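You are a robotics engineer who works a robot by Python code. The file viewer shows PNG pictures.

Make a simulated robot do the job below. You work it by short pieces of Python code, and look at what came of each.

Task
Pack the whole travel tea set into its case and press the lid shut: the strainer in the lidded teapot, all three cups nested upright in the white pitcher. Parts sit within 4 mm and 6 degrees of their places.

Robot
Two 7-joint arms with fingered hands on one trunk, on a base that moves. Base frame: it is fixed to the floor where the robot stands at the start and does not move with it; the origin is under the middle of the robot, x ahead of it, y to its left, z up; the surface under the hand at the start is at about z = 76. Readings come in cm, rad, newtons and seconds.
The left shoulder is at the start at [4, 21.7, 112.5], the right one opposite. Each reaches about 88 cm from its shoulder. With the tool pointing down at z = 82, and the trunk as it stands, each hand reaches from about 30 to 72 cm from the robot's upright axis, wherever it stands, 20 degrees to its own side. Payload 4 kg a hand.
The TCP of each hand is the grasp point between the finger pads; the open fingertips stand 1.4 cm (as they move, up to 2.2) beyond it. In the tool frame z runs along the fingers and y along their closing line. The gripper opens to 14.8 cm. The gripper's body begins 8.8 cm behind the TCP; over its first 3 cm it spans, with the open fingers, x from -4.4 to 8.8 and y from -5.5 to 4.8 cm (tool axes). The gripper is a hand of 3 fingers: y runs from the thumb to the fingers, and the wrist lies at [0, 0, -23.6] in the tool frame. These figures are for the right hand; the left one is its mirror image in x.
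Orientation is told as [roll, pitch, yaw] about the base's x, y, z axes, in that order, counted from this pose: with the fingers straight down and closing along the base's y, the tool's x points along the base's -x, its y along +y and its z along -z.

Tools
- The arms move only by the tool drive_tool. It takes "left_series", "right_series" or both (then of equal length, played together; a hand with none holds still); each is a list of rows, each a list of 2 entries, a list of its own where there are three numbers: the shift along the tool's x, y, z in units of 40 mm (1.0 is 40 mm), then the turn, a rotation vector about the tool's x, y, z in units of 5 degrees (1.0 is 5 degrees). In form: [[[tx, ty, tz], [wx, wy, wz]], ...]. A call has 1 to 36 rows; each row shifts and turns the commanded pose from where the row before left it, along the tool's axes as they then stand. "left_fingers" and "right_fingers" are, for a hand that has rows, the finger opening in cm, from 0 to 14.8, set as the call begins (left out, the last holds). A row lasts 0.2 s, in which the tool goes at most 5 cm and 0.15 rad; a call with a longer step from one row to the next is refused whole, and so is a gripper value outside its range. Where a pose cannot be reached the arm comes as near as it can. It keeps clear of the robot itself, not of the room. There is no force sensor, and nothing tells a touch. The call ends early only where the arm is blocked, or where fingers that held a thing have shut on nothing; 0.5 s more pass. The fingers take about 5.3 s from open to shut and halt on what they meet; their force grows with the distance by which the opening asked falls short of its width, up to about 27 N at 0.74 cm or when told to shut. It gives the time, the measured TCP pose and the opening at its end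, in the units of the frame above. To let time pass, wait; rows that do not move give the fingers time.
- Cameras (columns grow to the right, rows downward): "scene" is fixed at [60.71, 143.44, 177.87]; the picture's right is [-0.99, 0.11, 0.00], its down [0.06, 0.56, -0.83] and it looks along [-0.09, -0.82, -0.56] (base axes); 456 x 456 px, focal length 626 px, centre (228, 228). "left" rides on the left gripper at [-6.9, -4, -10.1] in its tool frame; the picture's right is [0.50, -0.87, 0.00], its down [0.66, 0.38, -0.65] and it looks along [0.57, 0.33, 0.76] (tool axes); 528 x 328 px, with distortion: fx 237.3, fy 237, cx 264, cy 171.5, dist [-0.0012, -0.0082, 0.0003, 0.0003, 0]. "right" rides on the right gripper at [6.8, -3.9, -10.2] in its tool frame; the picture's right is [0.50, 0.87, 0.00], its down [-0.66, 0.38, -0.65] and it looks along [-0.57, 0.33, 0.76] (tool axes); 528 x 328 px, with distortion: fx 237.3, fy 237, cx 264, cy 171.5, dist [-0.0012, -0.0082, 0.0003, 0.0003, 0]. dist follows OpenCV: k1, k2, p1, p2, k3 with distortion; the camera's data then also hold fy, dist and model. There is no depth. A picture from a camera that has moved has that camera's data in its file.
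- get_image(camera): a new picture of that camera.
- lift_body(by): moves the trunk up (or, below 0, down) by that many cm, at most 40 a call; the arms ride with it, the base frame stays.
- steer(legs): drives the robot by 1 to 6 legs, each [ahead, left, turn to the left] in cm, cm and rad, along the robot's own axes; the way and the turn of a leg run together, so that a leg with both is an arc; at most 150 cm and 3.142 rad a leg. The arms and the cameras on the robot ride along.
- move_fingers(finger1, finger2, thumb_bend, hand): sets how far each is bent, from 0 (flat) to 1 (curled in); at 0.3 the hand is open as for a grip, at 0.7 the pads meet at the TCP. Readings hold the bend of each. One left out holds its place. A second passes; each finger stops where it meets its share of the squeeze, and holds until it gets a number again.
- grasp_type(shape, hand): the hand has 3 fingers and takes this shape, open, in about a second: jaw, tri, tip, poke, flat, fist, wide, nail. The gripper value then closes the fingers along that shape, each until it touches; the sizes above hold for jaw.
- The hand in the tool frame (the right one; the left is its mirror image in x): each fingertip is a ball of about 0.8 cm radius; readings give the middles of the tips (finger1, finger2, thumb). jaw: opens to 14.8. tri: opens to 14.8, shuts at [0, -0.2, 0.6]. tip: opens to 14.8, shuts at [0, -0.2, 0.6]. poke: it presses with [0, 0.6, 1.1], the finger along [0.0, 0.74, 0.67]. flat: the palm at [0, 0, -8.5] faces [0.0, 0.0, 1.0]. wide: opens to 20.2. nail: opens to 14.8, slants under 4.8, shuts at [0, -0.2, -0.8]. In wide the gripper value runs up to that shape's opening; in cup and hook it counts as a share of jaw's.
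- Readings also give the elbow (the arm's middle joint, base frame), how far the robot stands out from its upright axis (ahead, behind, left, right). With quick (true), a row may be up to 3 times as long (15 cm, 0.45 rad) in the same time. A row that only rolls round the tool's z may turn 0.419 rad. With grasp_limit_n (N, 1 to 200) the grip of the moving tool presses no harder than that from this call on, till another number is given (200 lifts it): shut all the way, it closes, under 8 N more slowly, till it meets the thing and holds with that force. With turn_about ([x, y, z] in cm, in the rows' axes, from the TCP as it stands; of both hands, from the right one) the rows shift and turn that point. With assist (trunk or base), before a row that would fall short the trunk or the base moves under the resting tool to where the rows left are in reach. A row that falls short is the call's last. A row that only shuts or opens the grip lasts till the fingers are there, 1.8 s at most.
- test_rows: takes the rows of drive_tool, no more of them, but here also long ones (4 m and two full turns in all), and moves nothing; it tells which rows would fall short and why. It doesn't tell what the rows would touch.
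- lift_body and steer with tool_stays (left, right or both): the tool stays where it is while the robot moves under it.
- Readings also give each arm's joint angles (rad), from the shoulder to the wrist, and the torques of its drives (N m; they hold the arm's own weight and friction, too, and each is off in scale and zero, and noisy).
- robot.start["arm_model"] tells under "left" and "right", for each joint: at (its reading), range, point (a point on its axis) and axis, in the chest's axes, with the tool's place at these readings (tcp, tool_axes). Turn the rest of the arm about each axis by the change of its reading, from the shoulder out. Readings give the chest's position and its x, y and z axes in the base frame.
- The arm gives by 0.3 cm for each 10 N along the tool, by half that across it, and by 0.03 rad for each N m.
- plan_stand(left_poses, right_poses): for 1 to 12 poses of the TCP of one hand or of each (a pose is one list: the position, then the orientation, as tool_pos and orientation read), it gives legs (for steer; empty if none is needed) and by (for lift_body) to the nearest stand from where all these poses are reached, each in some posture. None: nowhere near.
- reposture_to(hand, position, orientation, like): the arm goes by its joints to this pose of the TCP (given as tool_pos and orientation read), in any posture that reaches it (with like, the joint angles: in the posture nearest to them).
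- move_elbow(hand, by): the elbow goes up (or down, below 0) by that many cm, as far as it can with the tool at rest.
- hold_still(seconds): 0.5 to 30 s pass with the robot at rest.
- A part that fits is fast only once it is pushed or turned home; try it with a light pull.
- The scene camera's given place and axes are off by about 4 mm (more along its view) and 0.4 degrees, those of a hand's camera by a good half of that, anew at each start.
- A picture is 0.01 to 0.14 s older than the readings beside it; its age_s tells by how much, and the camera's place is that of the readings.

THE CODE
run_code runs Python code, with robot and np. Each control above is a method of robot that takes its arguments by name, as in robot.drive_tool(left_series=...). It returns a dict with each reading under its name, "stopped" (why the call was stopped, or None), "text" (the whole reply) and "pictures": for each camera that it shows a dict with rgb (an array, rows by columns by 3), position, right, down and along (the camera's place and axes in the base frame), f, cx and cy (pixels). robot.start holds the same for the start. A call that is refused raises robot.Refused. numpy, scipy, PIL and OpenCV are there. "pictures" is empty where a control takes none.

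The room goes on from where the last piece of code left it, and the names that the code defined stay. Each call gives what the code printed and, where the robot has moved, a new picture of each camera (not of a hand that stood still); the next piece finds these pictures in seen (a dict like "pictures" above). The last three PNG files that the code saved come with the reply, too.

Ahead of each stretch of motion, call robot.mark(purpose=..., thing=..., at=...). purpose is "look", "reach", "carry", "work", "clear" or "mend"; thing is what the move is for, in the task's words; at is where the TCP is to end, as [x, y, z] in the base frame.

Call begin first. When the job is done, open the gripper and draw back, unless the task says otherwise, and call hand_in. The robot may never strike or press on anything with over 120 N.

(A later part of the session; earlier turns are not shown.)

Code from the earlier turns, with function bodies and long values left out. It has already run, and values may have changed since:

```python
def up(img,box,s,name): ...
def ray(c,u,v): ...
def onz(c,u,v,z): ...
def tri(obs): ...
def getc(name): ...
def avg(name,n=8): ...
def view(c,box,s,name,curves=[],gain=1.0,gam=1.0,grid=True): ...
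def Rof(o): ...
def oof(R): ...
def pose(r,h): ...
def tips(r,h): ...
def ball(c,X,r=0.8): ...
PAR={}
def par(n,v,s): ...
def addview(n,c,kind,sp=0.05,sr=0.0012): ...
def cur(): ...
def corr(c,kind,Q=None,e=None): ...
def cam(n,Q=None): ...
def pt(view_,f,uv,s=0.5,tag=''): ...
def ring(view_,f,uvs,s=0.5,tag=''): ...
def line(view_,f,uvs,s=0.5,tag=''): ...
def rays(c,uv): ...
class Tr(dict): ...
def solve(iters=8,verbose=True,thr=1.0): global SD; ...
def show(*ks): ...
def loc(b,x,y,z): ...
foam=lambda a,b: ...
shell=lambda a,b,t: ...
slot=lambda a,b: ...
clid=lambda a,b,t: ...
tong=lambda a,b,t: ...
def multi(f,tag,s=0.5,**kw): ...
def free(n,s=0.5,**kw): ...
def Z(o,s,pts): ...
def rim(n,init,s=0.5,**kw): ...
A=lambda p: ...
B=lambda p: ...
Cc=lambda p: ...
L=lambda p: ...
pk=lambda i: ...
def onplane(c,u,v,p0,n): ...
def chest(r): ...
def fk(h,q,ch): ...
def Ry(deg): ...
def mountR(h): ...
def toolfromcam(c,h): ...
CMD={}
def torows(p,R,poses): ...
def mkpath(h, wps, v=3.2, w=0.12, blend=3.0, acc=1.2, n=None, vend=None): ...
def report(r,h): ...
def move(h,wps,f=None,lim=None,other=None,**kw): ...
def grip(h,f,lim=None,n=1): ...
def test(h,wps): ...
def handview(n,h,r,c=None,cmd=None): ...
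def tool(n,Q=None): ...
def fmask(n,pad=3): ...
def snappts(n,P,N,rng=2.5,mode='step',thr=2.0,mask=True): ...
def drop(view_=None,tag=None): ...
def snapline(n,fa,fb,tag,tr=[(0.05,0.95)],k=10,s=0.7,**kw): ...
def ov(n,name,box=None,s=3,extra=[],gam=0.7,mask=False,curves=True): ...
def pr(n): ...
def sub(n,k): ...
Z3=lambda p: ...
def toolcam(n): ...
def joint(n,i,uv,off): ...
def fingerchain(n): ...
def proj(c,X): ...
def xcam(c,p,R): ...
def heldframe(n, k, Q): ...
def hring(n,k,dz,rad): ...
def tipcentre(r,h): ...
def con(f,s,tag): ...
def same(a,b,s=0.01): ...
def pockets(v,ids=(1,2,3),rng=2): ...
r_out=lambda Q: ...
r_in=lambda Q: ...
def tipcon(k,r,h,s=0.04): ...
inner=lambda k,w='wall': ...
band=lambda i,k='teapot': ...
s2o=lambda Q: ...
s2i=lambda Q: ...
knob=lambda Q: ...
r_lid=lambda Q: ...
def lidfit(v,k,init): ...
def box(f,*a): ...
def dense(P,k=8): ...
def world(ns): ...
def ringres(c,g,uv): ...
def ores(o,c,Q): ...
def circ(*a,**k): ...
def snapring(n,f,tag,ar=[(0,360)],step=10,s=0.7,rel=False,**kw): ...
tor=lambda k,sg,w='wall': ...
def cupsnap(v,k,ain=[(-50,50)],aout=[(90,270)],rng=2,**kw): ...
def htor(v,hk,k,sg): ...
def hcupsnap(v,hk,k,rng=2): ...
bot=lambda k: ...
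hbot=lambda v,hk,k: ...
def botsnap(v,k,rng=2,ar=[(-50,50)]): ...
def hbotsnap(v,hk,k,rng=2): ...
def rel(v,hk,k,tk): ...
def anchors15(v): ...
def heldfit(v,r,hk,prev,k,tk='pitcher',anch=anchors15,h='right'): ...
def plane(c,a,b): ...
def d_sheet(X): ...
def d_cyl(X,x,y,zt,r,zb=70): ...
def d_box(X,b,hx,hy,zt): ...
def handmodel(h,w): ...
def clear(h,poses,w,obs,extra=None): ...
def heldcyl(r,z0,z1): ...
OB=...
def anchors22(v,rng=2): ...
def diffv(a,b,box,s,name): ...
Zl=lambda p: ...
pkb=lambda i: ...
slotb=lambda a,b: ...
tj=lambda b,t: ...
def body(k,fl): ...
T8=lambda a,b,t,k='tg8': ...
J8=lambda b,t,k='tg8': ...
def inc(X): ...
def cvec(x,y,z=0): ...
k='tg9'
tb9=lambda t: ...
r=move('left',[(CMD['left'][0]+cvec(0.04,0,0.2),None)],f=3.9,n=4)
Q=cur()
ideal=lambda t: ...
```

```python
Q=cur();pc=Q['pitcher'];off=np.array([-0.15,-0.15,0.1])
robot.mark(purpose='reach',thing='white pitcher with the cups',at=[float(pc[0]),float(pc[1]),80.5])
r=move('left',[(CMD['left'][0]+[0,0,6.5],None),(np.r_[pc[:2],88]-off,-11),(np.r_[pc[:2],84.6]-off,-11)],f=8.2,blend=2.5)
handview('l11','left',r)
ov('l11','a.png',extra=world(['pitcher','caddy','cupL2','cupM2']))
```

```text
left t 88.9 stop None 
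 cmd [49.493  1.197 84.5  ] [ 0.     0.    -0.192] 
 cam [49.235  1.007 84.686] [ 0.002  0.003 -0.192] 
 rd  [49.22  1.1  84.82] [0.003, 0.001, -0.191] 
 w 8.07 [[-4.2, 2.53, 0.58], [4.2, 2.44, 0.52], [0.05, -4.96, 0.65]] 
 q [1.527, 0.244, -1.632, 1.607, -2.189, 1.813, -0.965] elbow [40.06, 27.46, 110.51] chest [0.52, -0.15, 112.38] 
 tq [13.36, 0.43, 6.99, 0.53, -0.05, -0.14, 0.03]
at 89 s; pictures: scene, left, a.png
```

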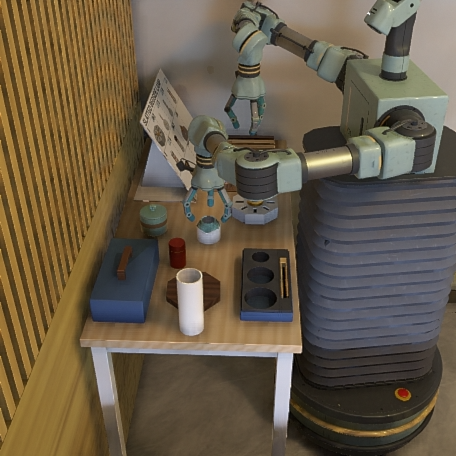

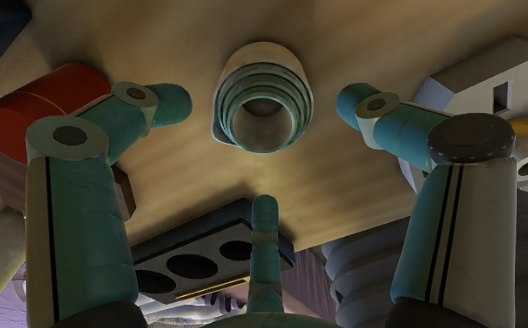

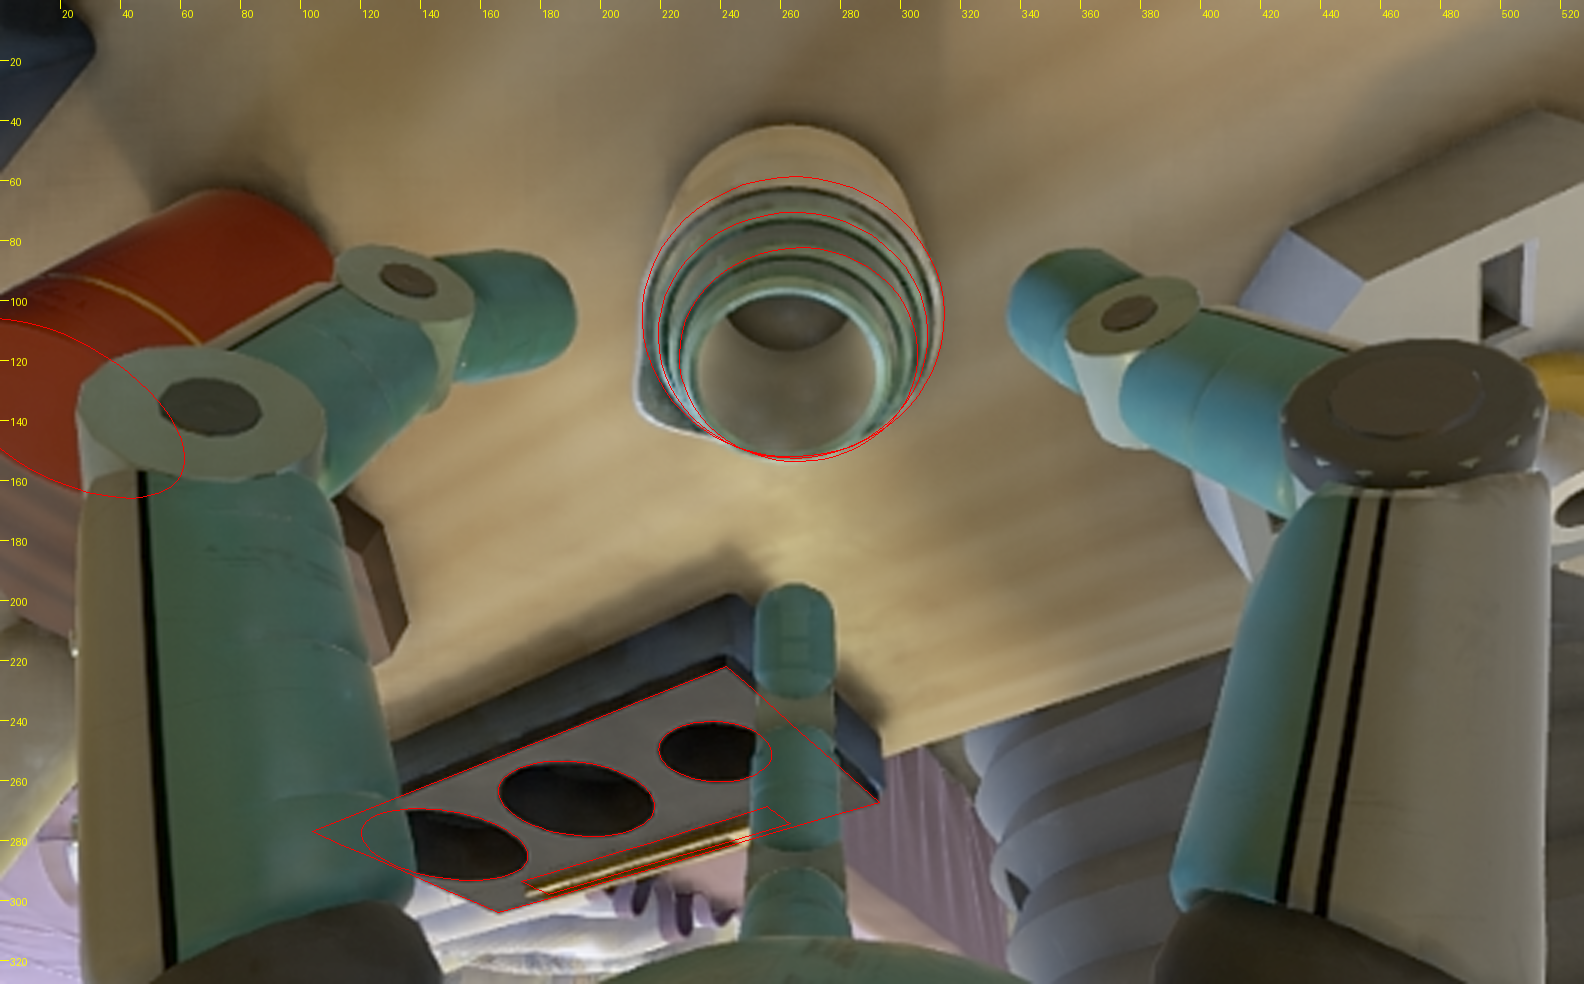

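```python
par('pitcher2',PAR['pitcher'][0],np.array([.15,.15,1,1])); par('zbpitcher2',PAR['zbpitcher'][0],1)
con(lambda Q:np.r_[Q['pitcher2'][2:]-Q['pitcher'][2:],Q['zbpitcher2']-Q['zbpitcher']],0.002,'rr')
par('cupS2',[49.2,1.1,82.1,2.05],np.array([1,1,1,0.02]))
def pitsnap(v,rng):
    botsnap(v,'pitcher2',rng); snapring(v,tor('pitcher2',-1),'pitcher_in',[(-70,70)],rel=True,mode='up',rng=rng)
for it in range(2):
    pockets('l11'); pitsnap('l11',2.5-it); cupsnap('l11','cupS2',aout=[(160,200)],rng=2); solve(verbose=False,iters=3)
show('pitcher','pitcher2','cupS2','m_left');off=tool('l11')[0]-CMD['left'][0];print(off)
pc=cur()['pitcher2']
r=move('left',[(np.r_[pc[:2],83]-off,-11),(np.r_[pc[:2],80.5]-off,-11)],v=1.3,acc=0.6)
handview('l12','left',r)
r=grip('left',0,lim=12)
handview('l13','left',r)
par('h13',[0,0,0.15,0,0],np.array([.3,.3,.3,.03,.03])); tipcon('h13',r,'left',0.07)
def hpitsnap(v,hk,rng):
    snapring(v,htor(v,hk,'pitcher',-1),'hin',[(-40,40)],rel=True,mode='up',rng=rng,mask=False); hbotsnap(v,hk,'pitcher',rng)
for it in range(2):
    pitsnap('l12',3-it)
    for v in('l12','l13'): pockets(v)
    hpitsnap('l13','h13',3.5-1.5*it); solve(verbose=False,iters=3)
show('pitcher2','h13');print(tool('l12')[0],tool('l13')[0],heldframe('l13','h13',cur())[0])
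ov('l13','a.png'); diffv('l12','l13',(180,40,350,200),5,'b.png')
```

```text
pitcher [49.342  1.046 80.337  3.279] +- [0.018 0.018 0.062 0.008]
pitcher2 [49.43   1.037 80.336  3.279] +- [0.048 0.053 0.062 0.008]
cupS2 [49.296  1.248 81.846  2.049] +- [0.086 0.084 0.177 0.02 ]
m_left [-0.078  0.271  0.55   0.001 -0.001  0.003] +- [0.043 0.052 0.057 0.001 0.001 0.001]
[-0.265 -0.153  0.255]
left t 90.4 stop None 
 cmd [49.695  1.189 80.245] [ 0.     0.    -0.192] 
 cam [49.486  1.031 80.531] [ 0.002  0.001 -0.192] 
 rd  [49.42  1.   80.54] [0.003, 0.002, -0.191] 
 w 8.07 [[-4.2, 2.53, 0.58], [4.2, 2.44, 0.52], [0.05, -4.96, 0.65]] 
 q [1.438, 0.237, -1.644, 1.571, -2.253, 1.768, -0.965] elbow [39.85, 27.01, 107.59] chest [0.55, -0.06, 112.48] 
 tq [13.7, 0.61, 7.02, 0.89, -0.01, -0.06, 0.01]
left t 92.2 stop None 
 cmd [49.695  1.189 80.245] [ 0.     0.    -0.192] 
 cam [49.465  0.947 80.285] [ 0.002  0.001 -0.193] 
 rd  [49.32  0.95 80.38] [0.003, 0.002, -0.191] 
 w 6.07 [[-3.24, 1.93, 0.5], [3.29, 1.95, 0.43], [0.02, -3.76, 0.61]] 
 q [1.436, 0.236, -1.644, 1.569, -2.253, 1.766, -0.965] elbow [39.72, 27.47, 107.75] chest [0.56, -0.07, 112.48] 
 tq [14.17, 0.13, 7.23, 0.84, 0.1, 0.14, 0.01]
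pitcher2 [49.431  1.026 80.338  3.28 ] +- [0.04  0.042 0.061 0.008]
h13 [ 0.011  0.06  -0.033 -0.002  0.007] +- [0.052 0.04  0.165 0.008 0.007]
[49.441  1.042 80.481] [49.419  0.976 80.341] [49.42   1.037 80.375]
at 92 s; pictures: scene, left, a.png, b.png
```

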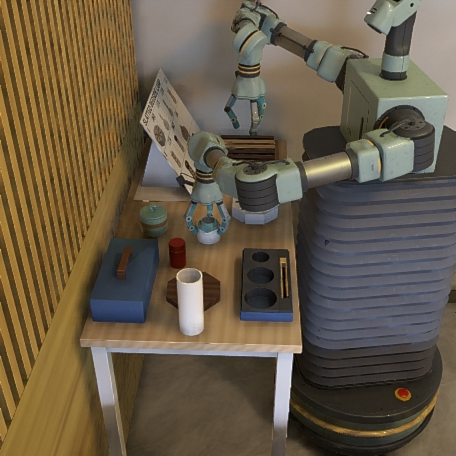

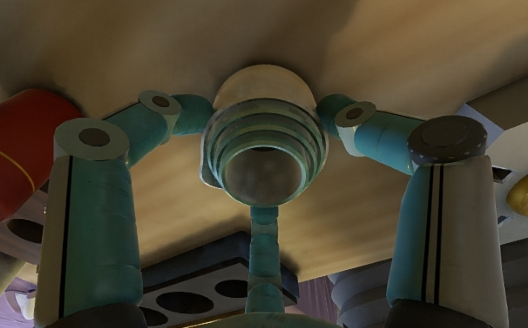

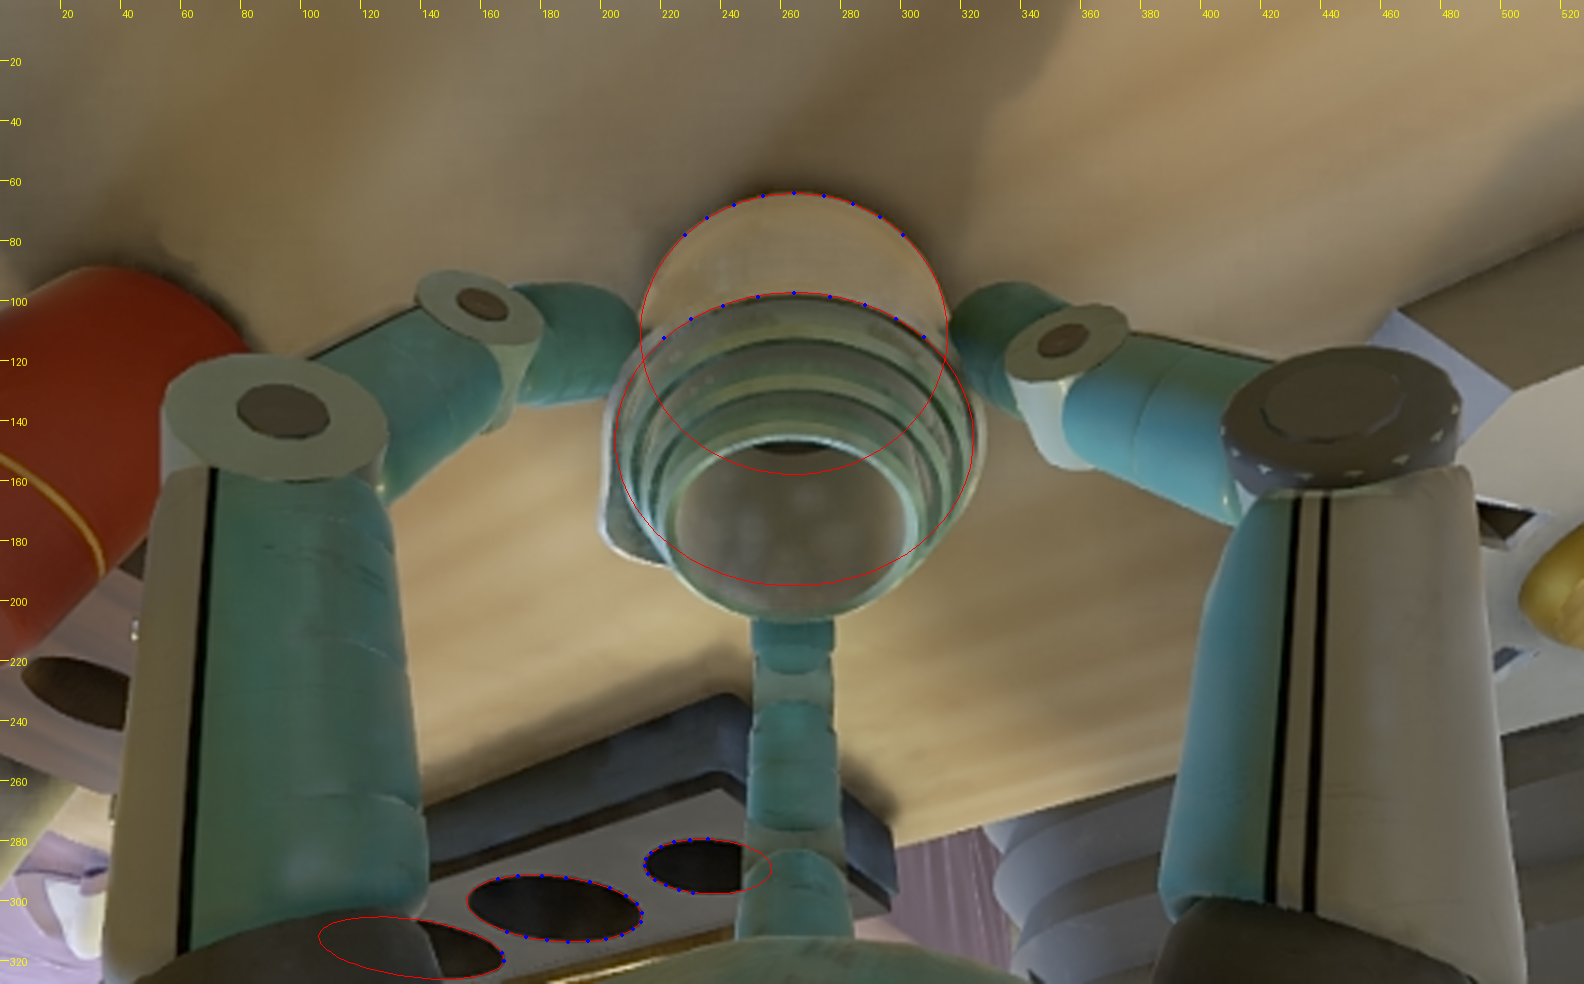

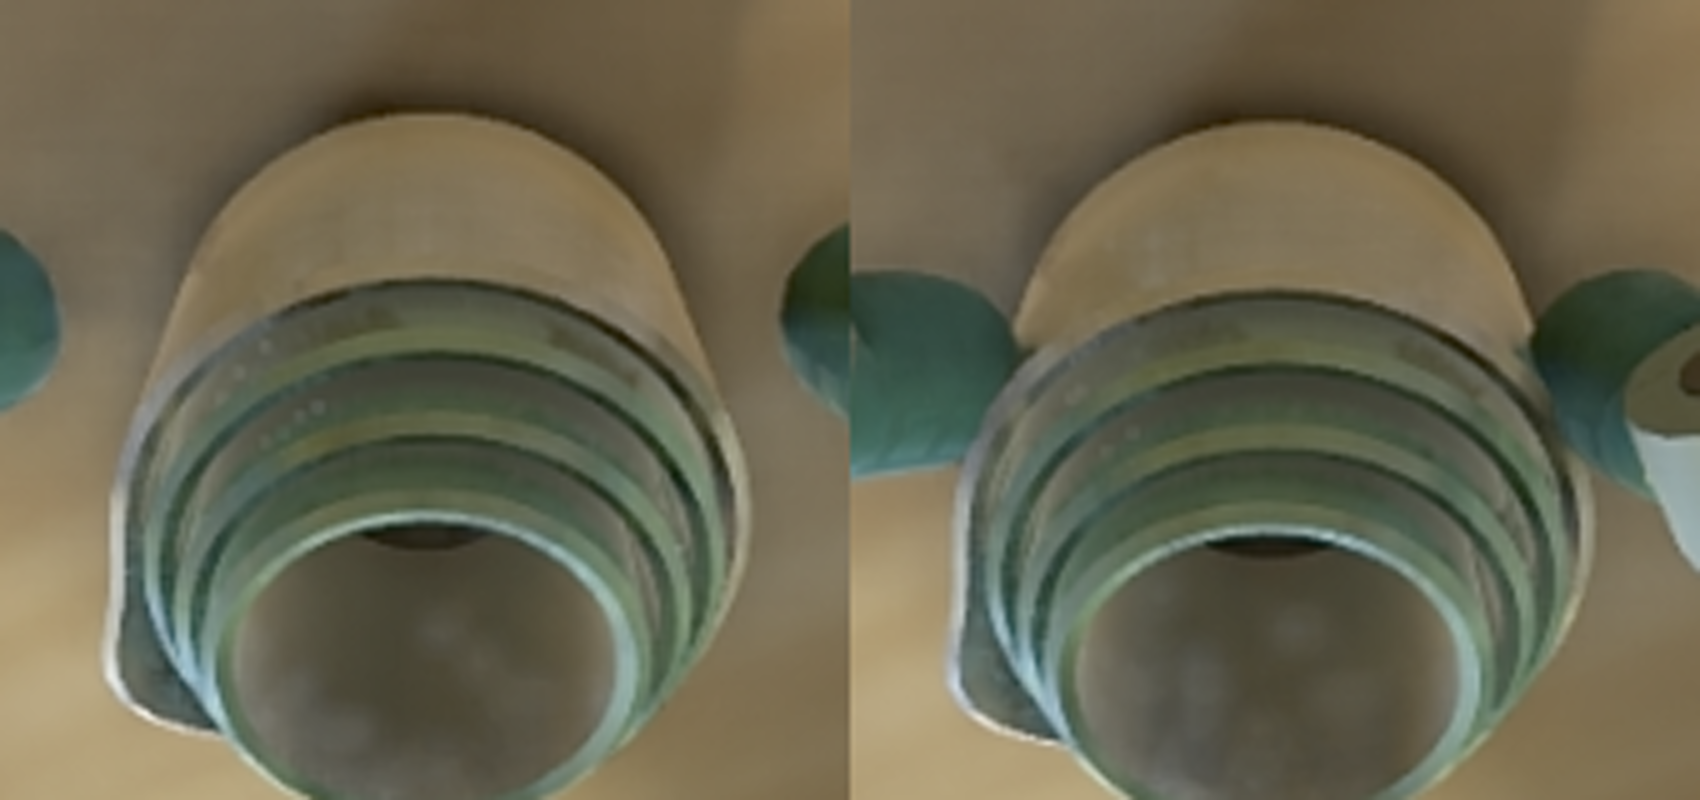

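```python
con(lambda Q:heldframe('l13','h13',Q)[0][2]-Q['pitcher'][2],0.03,'stand');solve(verbose=False,iters=3)
Q=cur(); t2=pk(2)(Q); off=np.array([-0.18,-0.15,0.08]); tgt=np.r_[t2[:2]-(Ry(-31)@np.r_[Q['h13'][:2],0])[:2],84.4]-off
robot.mark(purpose='carry',thing='white pitcher with the cups into its pocket',at=[float(t2[0]),float(t2[1]),81.0])
r=move('left',[(np.r_[CMD['left'][0][:2],86.3],-11),(np.r_[tgt[:2],86.3],-31),(tgt,-31)],v=2.5,blend=2.5,acc=0.7)
handview('l14','left',r); addview('s14',avg('scene',4),'scene')
par('h14p',PAR['h13'][0],np.array([1,1,1,.1,.1])); con(lambda Q:(Q['h14p']-Q['h13'])/[.06,.06,.06,.015,.015],1,'hold')
for it in range(2):
    pockets('l14',(1,3),3-it); snapring('l14',pk(2),'pk2',[(-60,60)],rel=True,rng=2,mode='up',thr=3); snapline('l14',foam(1,-1),foam(1,1),'foam+x',k=20,rng=1.5,thr=4)
    hpitsnap('l14','h14p',2.5-it); solve(verbose=False,iters=3)
show('h13','h14p');p,b,t=rel('l14','h14p','pitcher',pk(2))
ov('l14','a.png',gam=.55);ov('l14','b.png',(190,20,340,150),8,gam=.55)
Q=cur();view(cam('s14'),(235,235,305,315),12,'c.png',[circ(*pk(2)(Q)),(circ(*hbot('l14','h14p','pitcher')(Q)),'cyan')],gam=.6)
```

```text
left t 96.8 stop None 
 cmd [38.552 23.272 84.32 ] [ 0.     0.    -0.541] 
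 cam [38.426 23.096 84.358] [-0.002  0.002 -0.542] 
 rd  [38.29 23.13 84.46] [-0.004, 0.002, -0.543] 
 w 6.04 [[-3.22, 2.04, 0.63], [3.24, 1.99, 0.67], [-0.01, -3.81, 0.55]] 
 q [1.559, 0.929, -1.712, 2.244, -2.213, 1.751, -1.332] elbow [28.29, 48.98, 111.88] chest [0.59, -0.04, 112.38] 
 tq [10.16, -0.39, 6.96, 1.27, 0.02, 0.08, 0.0]
h13 [ 0.022  0.07  -0.009 -0.     0.006] +- [0.032 0.032 0.076 0.007 0.006]
h14p [ 0.026  0.127 -0.03   0.004  0.003] +- [0.038 0.035 0.094 0.007 0.006]
rim [38.377 23.258 84.479] foot [38.343 23.245 80.106] axis [0.008 0.003 1.   ] 
target [38.392 23.181 79.299  3.366] 
rim-target [-0.015  0.077  5.18 ] foot-target [-0.049  0.064  0.807] off [-0.219 -0.137  0.13 ]
at 97 s; pictures: scene, left, a.png, b.png, c.png
```

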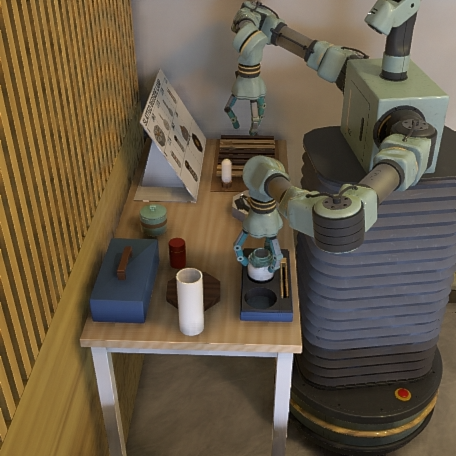

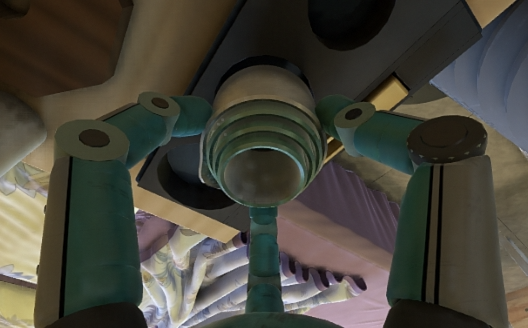

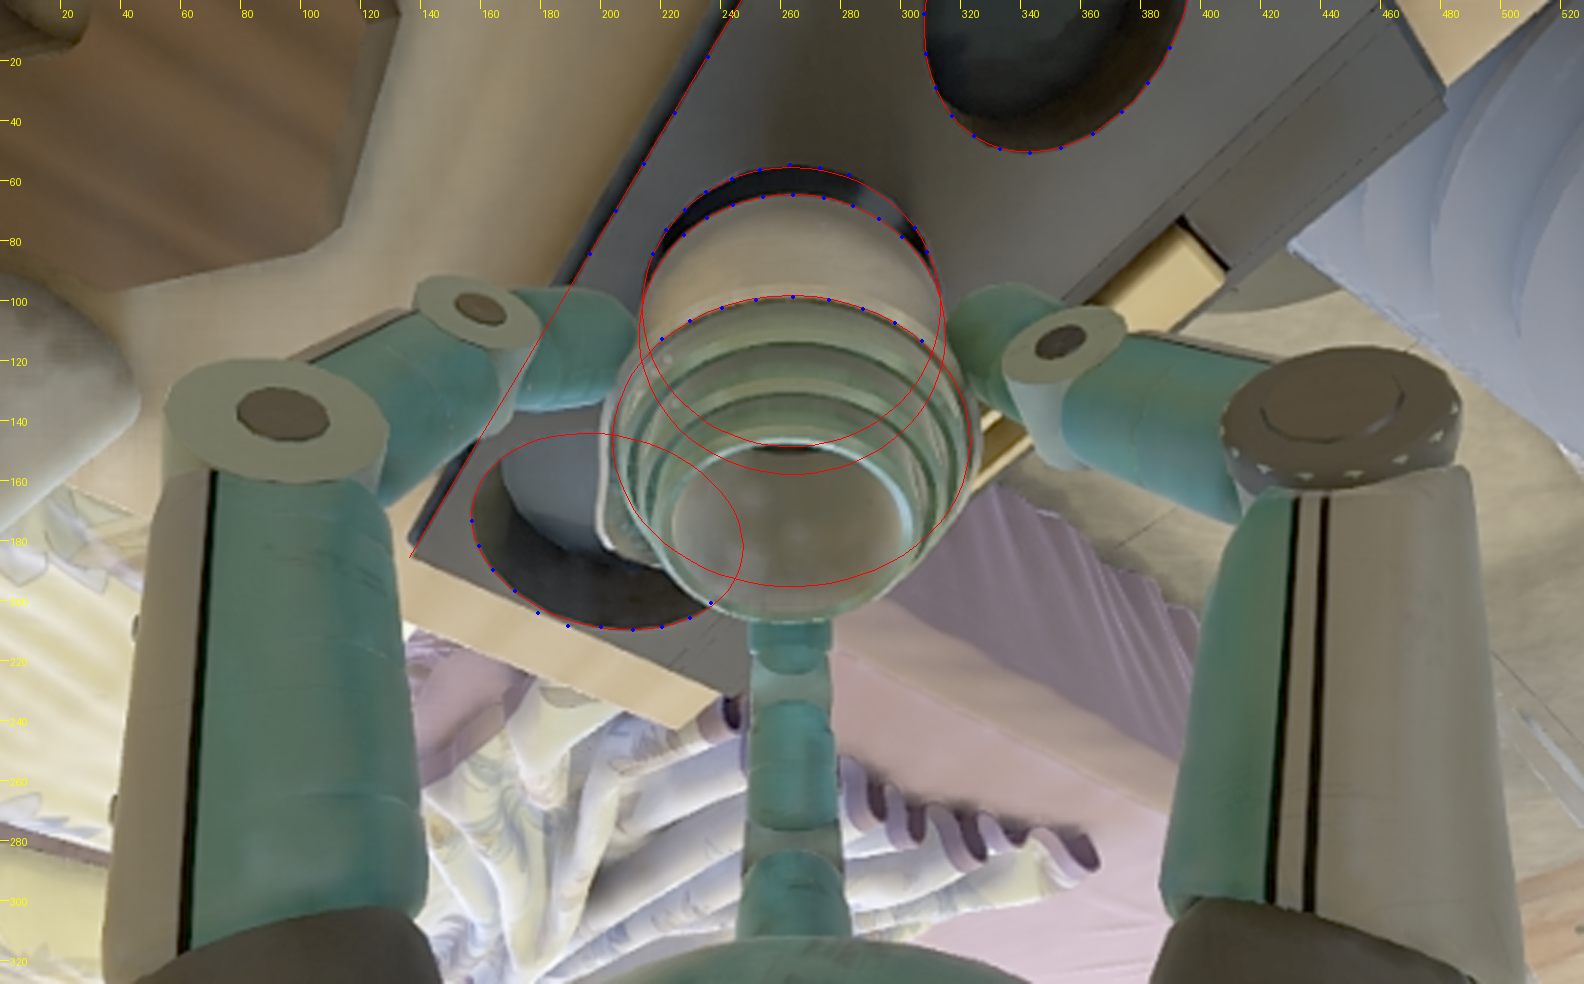

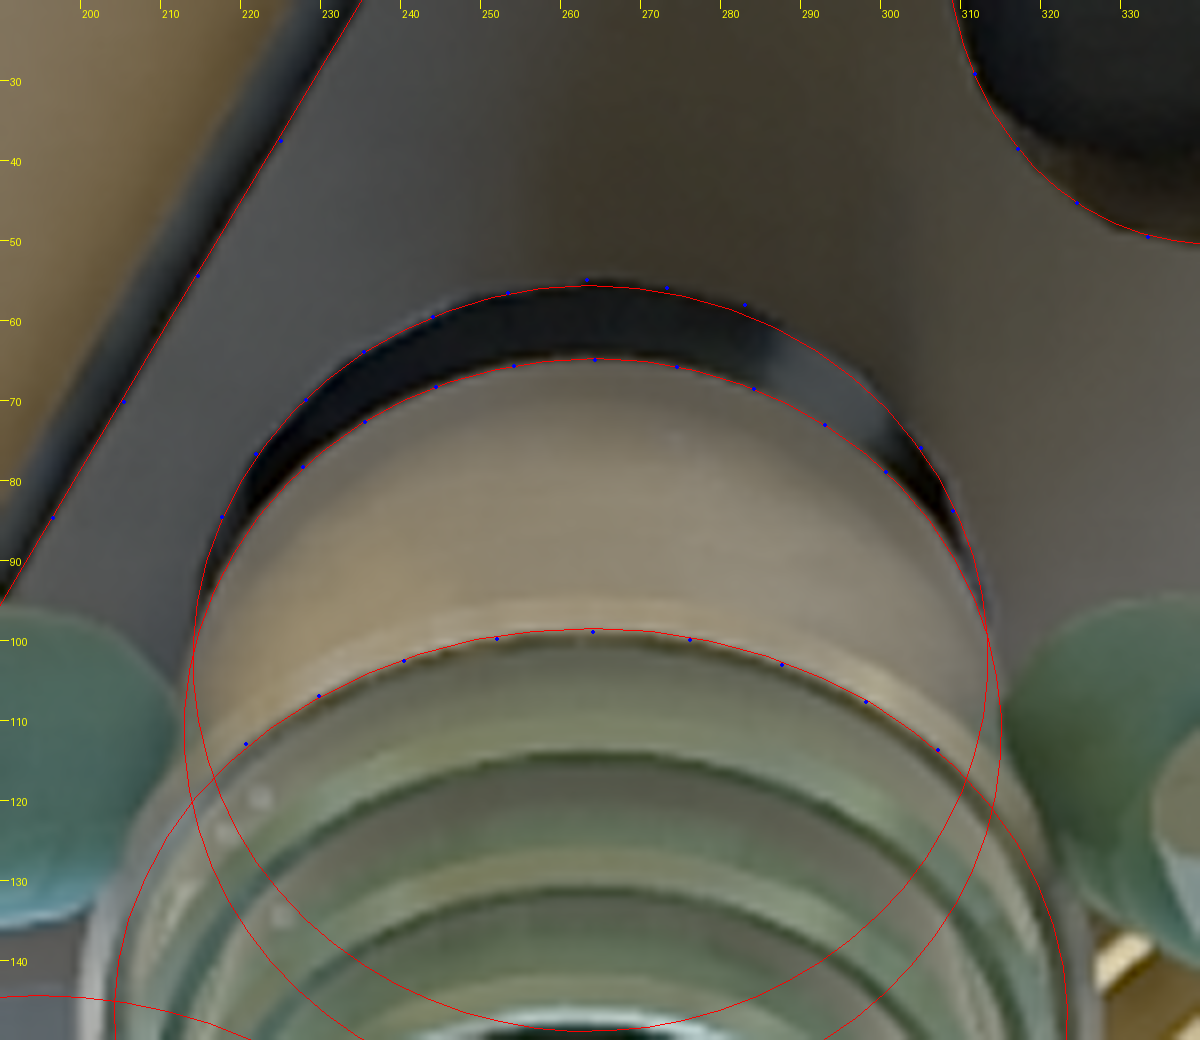

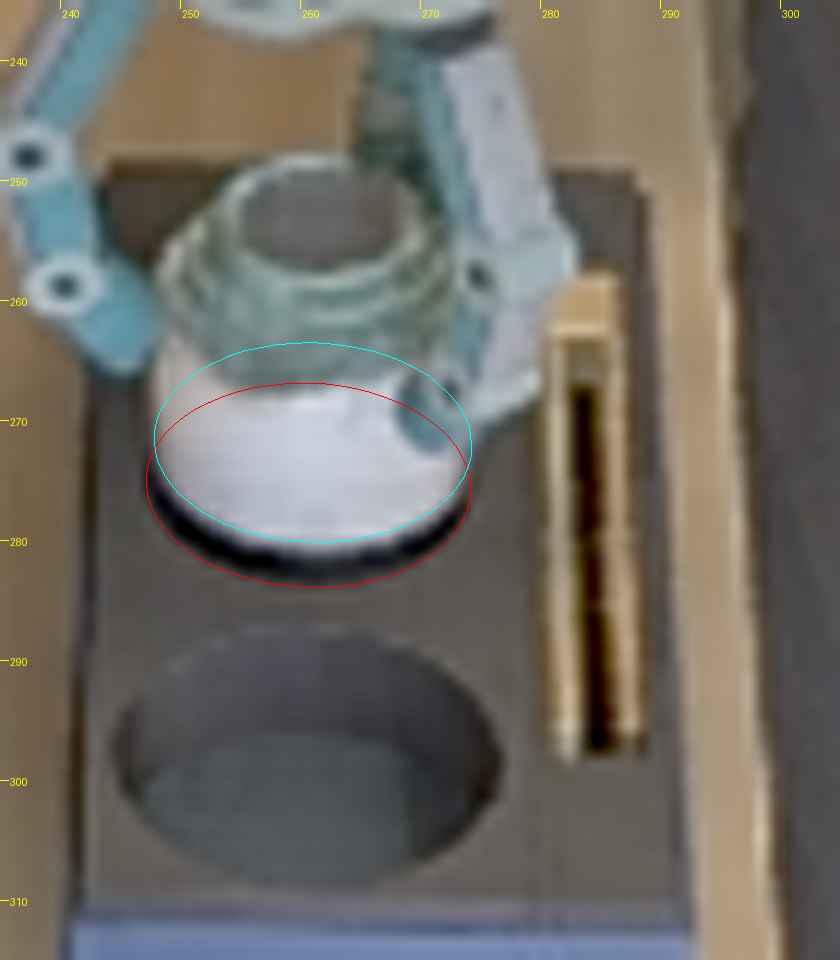

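```python
p0=CMD['left'][0]+[0.04,-0.07,-0.4]; p1=p0+[0,0,-1.1]
r=move('left',[(p0,None),(p1,None)],v=0.55,acc=0.3)
def heldstep(v,r,hk,prev,k,tk,snap,anch):
    handview(v,'left',r); par(hk,PAR[prev][0],np.array([1,1,1,.1,.1])); con(lambda Q:(Q[hk]-Q[prev])/[.1,.1,.1,.02,.02],1,'hold')
    for it in range(2):
        anch(v,3-it); snap(v,hk,3-it); solve(verbose=False,iters=2)
    show(prev,hk); return rel(v,hk,k,tk)
def anch14(v,rng): pockets(v,(1,3),rng); snapline(v,foam(1,-1),foam(1,1),'foam+x',k=20,rng=1.5,thr=4)
hs=lambda v,hk,rng:snapring(v,htor(v,hk,'pitcher',-1),'hin',[(-40,40)],rel=True,mode='up',rng=rng,mask=False)
p,b,t=heldstep('l15',r,'h15p','h14p','pitcher',pk(2),hs,anch14)
diffv('l14','l15',(180,30,350,200),5,'a.png')
```

```text
left t 98.1 stop None 
 cmd [38.592 23.202 82.82 ] [ 0.     0.    -0.541] 
 cam [38.559 23.036 82.887] [-0.001  0.002 -0.542] 
 rd  [38.44 23.05 83.02] [-0.004, 0.002, -0.543] 
 w 6.04 [[-3.22, 2.04, 0.63], [3.24, 1.99, 0.67], [-0.01, -3.81, 0.55]] 
 q [1.524, 0.922, -1.726, 2.231, -2.243, 1.724, -1.319] elbow [28.44, 48.98, 110.83] chest [0.59, -0.04, 112.38] 
 tq [10.41, 0.81, 7.44, 1.02, 0.03, -0.01, -0.01]
h14p [ 0.024  0.121 -0.035  0.003  0.003] +- [0.036 0.033 0.093 0.007 0.006]
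h15p [ 0.013  0.12  -0.049  0.005 -0.   ] +- [0.051 0.044 0.127 0.02  0.019]
rim [38.512 23.127 82.951] foot [38.487 23.1   78.576] axis [0.006 0.006 1.   ] 
target [38.395 23.181 79.3    3.366] 
rim-target [ 0.116 -0.054  3.651] foot-target [ 0.091 -0.081 -0.724] off [-0.132 -0.185  0.081]
at 98 s; pictures: scene, left, a.png
```

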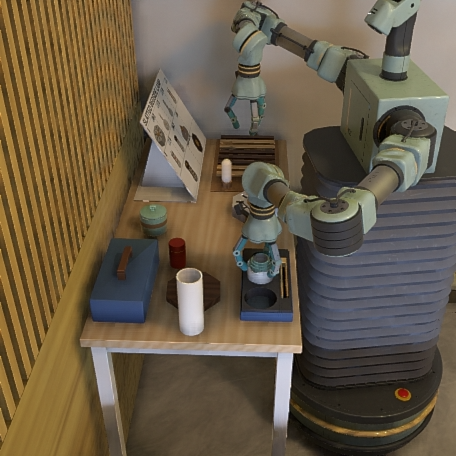

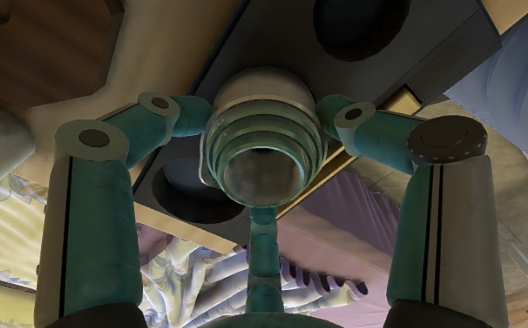

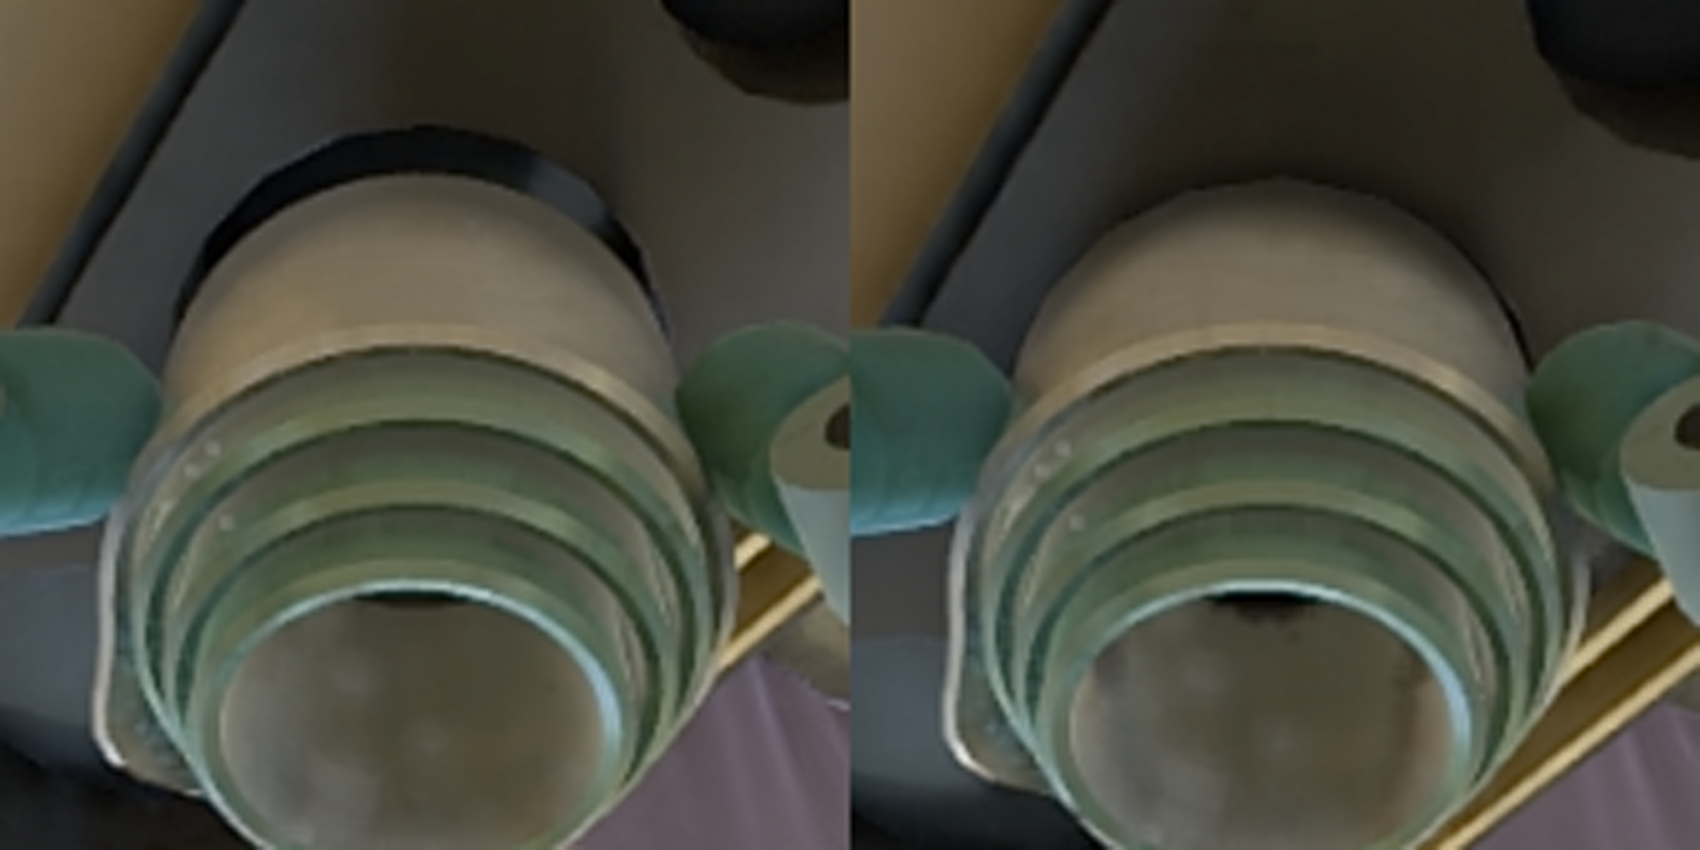

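```python
r=move('left',[(CMD['left'][0]+[-0.07,0.04,-2.0],None)],v=0.7,acc=0.35)
p,b,t=heldstep('l16',r,'h16p','h15p','pitcher',pk(2),hs,anch14)
if b[2]<76.85:
    robot.mark(purpose='clear',thing='white pitcher with the cups',at=[38.4,23.2,81.0])
    r=grip('left',7.6)
    handview('l17','left',r); addview('s17',avg('scene',4),'scene')
    diffv('l16','l17',(180,30,350,220),5,'a.png')
    view(cam('s17'),(235,235,305,325),10,'c.png',[circ(*pk(i)(cur())) for i in(1,3)]+[dense(box(foam))],gam=.6)
print(tri([(cam('r12'),229.5,207.3),(cam('r15'),343,214.5)]), onplane(cam('r12'),229.5,207.3,np.array([58.5-2.08,11.9,0]),np.array([1,0.15,0])))
```

```text
left t 99.5 stop None 
 cmd [38.522 23.242 80.82 ] [ 0.     0.    -0.541] 
 cam [38.454 23.1   81.061] [-0.004  0.002 -0.542] 
 rd  [38.25 23.03 80.96] [-0.004, 0.003, -0.54] 
 w 6.04 [[-3.22, 2.04, 0.63], [3.24, 1.99, 0.67], [-0.01, -3.81, 0.55]] 
 q [1.48, 0.918, -1.742, 2.222, -2.279, 1.691, -1.304] elbow [28.27, 48.91, 109.99] chest [0.59, -0.04, 112.38] 
 tq [10.5, 1.29, 6.87, 0.64, 0.03, -0.01, 0.02]
h15p [ 0.012  0.118 -0.058  0.006 -0.001] +- [0.049 0.043 0.124 0.019 0.019]
h16p [ 0.008  0.136 -0.069  0.008 -0.003] +- [0.058 0.049 0.15  0.026 0.025]
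rim [38.39  23.21  81.055] foot [38.364 23.165 76.682] axis [0.006 0.01  1.   ] 
target [38.396 23.178 79.301  3.365] 
rim-target [-0.005  0.033  1.755] foot-target [-0.031 -0.012 -2.619] off [-0.195 -0.153  0.167]
left t 100.7 stop None 
 cmd [38.522 23.242 80.82 ] [ 0.     0.    -0.541] 
 cam [38.405 23.03  80.99 ] [-0.003  0.002 -0.544] 
 rd  [38.38 23.06 80.96] [-0.003, 0.0, -0.543] 
 w 7.57 [[-3.93, 2.28, 0.66], [3.95, 2.36, 0.59], [-0.12, -4.59, 0.55]] 
 q [1.48, 0.916, -1.742, 2.22, -2.279, 1.691, -1.302] elbow [28.48, 48.83, 109.74] chest [0.57, -0.05, 112.38] 
 tq [9.68, 0.75, 6.28, 0.98, 0.02, 0.01, 0.02]
(array([56.763, 11.395, 81.094]), [array([-0.01,  0.07]), array([-0.  , -0.07])]) [56.501 11.358 81.307]
at 101 s; pictures: scene, left, a.png, c.png
```

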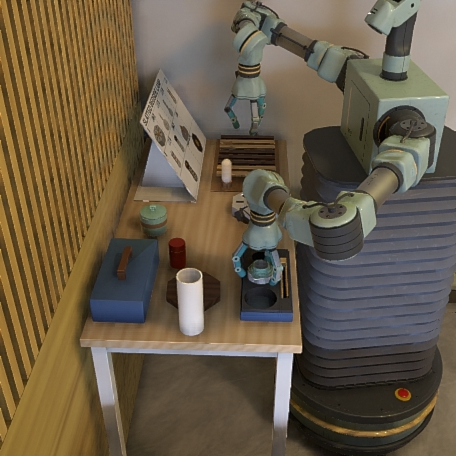

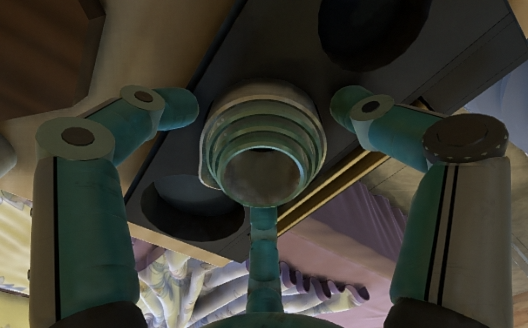

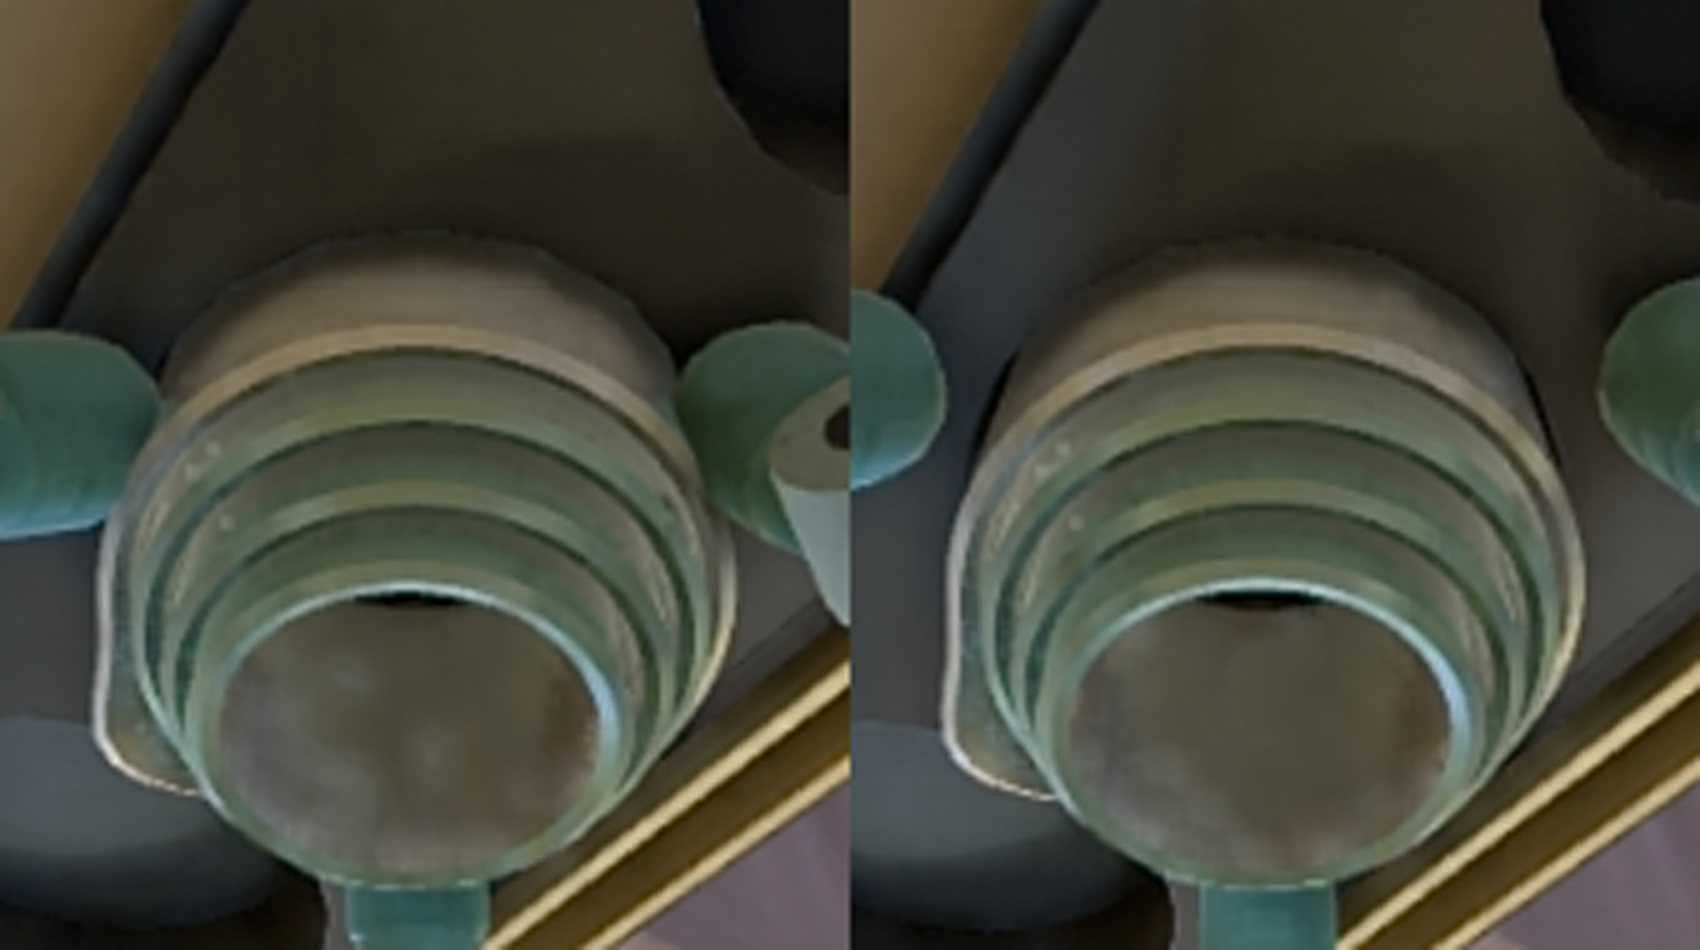

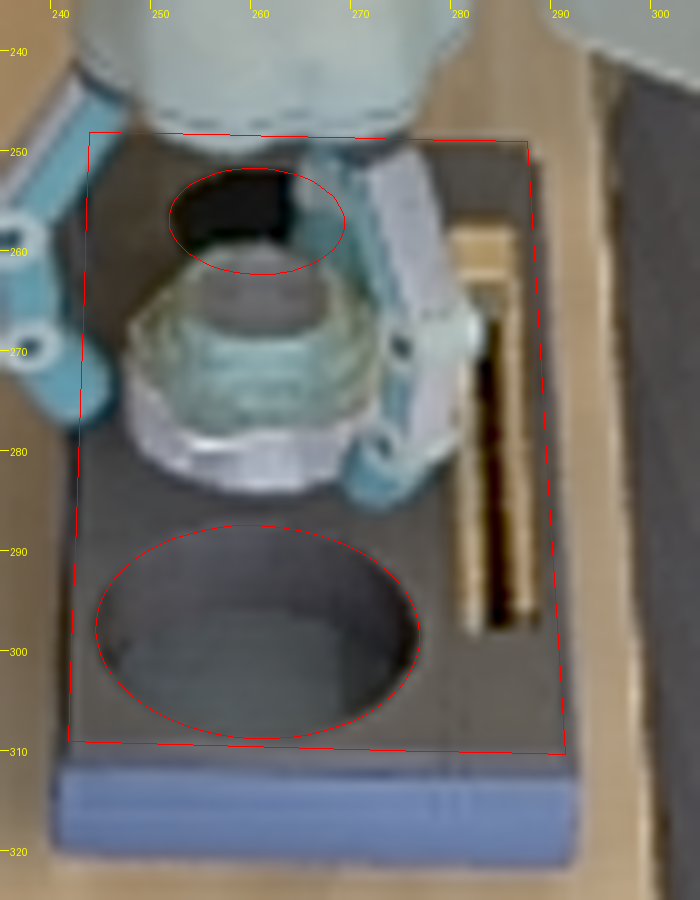

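```python
Q=cur();cc=Q['caddy'];off=np.array([-0.2,-0.15,0.18])
robot.mark(purpose='reach',thing='tea caddy',at=[float(cc[0]),float(cc[1]),81.3])
r=move('left',[(CMD['left'][0]+[0,0,7],None),(np.r_[cc[:2],88.5]-off,20),(np.r_[cc[:2],85.8]-off,20)],blend=2.5)
handview('l18','left',r)
par('zbcaddy',0.1,0.2);par('gold',81.3,.5)
gold=lambda Q:np.r_[Q['caddy'][:2],Q['gold'],Q['caddy'][3]]
def cadsnap(v,rng):
    snapring(v,'caddy','caddy',[(90,270)],rel=True,step=15,rng=rng,thr=4); snapring(v,bot('caddy'),'caddy_b',[(-60,60)],rel=True,step=15,rng=rng); snapring(v,gold,'gold',[(-60,60)],rel=True,step=15,mode='ridge',rng=rng)
for it in range(2):
    for v in('l18','r1','r12','r14','r15','r18','r22','l11'): cadsnap(v,2.5-it/2)
    pockets('l18',(1,3)); snapline('l18',foam(1,-1),foam(1,1),'foam+x',k=20,rng=1.5,thr=4); solve(verbose=False,iters=2)
show('caddy','gold','zbcaddy','pk3');off=tool('l18')[0]-CMD['left'][0];print(off)
ov('l18','a.png',extra=world([])+[dense(box(clid,1))])
print(clear('left',[(np.r_[cc[:2],81.3],Ry(20))],6.5,{k:OB[k] for k in('clid','tube')}))
```

```text
left t 103.8 stop None 
 cmd [58.664 12.04  85.62 ] [0.    0.    0.349] 
 cam [58.618 11.894 85.707] [-0.001 -0.001  0.351] 
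 rd  [58.54 11.76 85.77] [-0.002, -0.001, 0.348] 
 w 7.58 [[-3.93, 2.28, 0.66], [3.95, 2.36, 0.59], [-0.12, -4.59, 0.55]] 
 q [1.536, 0.377, -1.606, 1.307, -2.169, 1.831, -0.867] elbow [38.86, 32.24, 111.34] chest [0.53, -0.04, 112.5] 
 tq [14.37, -0.06, 6.57, -0.08, -0.04, -0.05, -0.01]
caddy [58.482 11.896 83.036  2.114] +- [0.023 0.023 0.061 0.012]
gold [81.389] +- [0.061]
zbcaddy [0.094] +- [0.04]
pk3 [ 1.357 -8.245  2.271] +- [0.014 0.021 0.004]
[-0.173 -0.224  0.087]
{'clid': (1.17, 'j0', 0), 'tube': (15.81, 'j0', 0)}
at 104 s; pictures: scene, left, a.png
```

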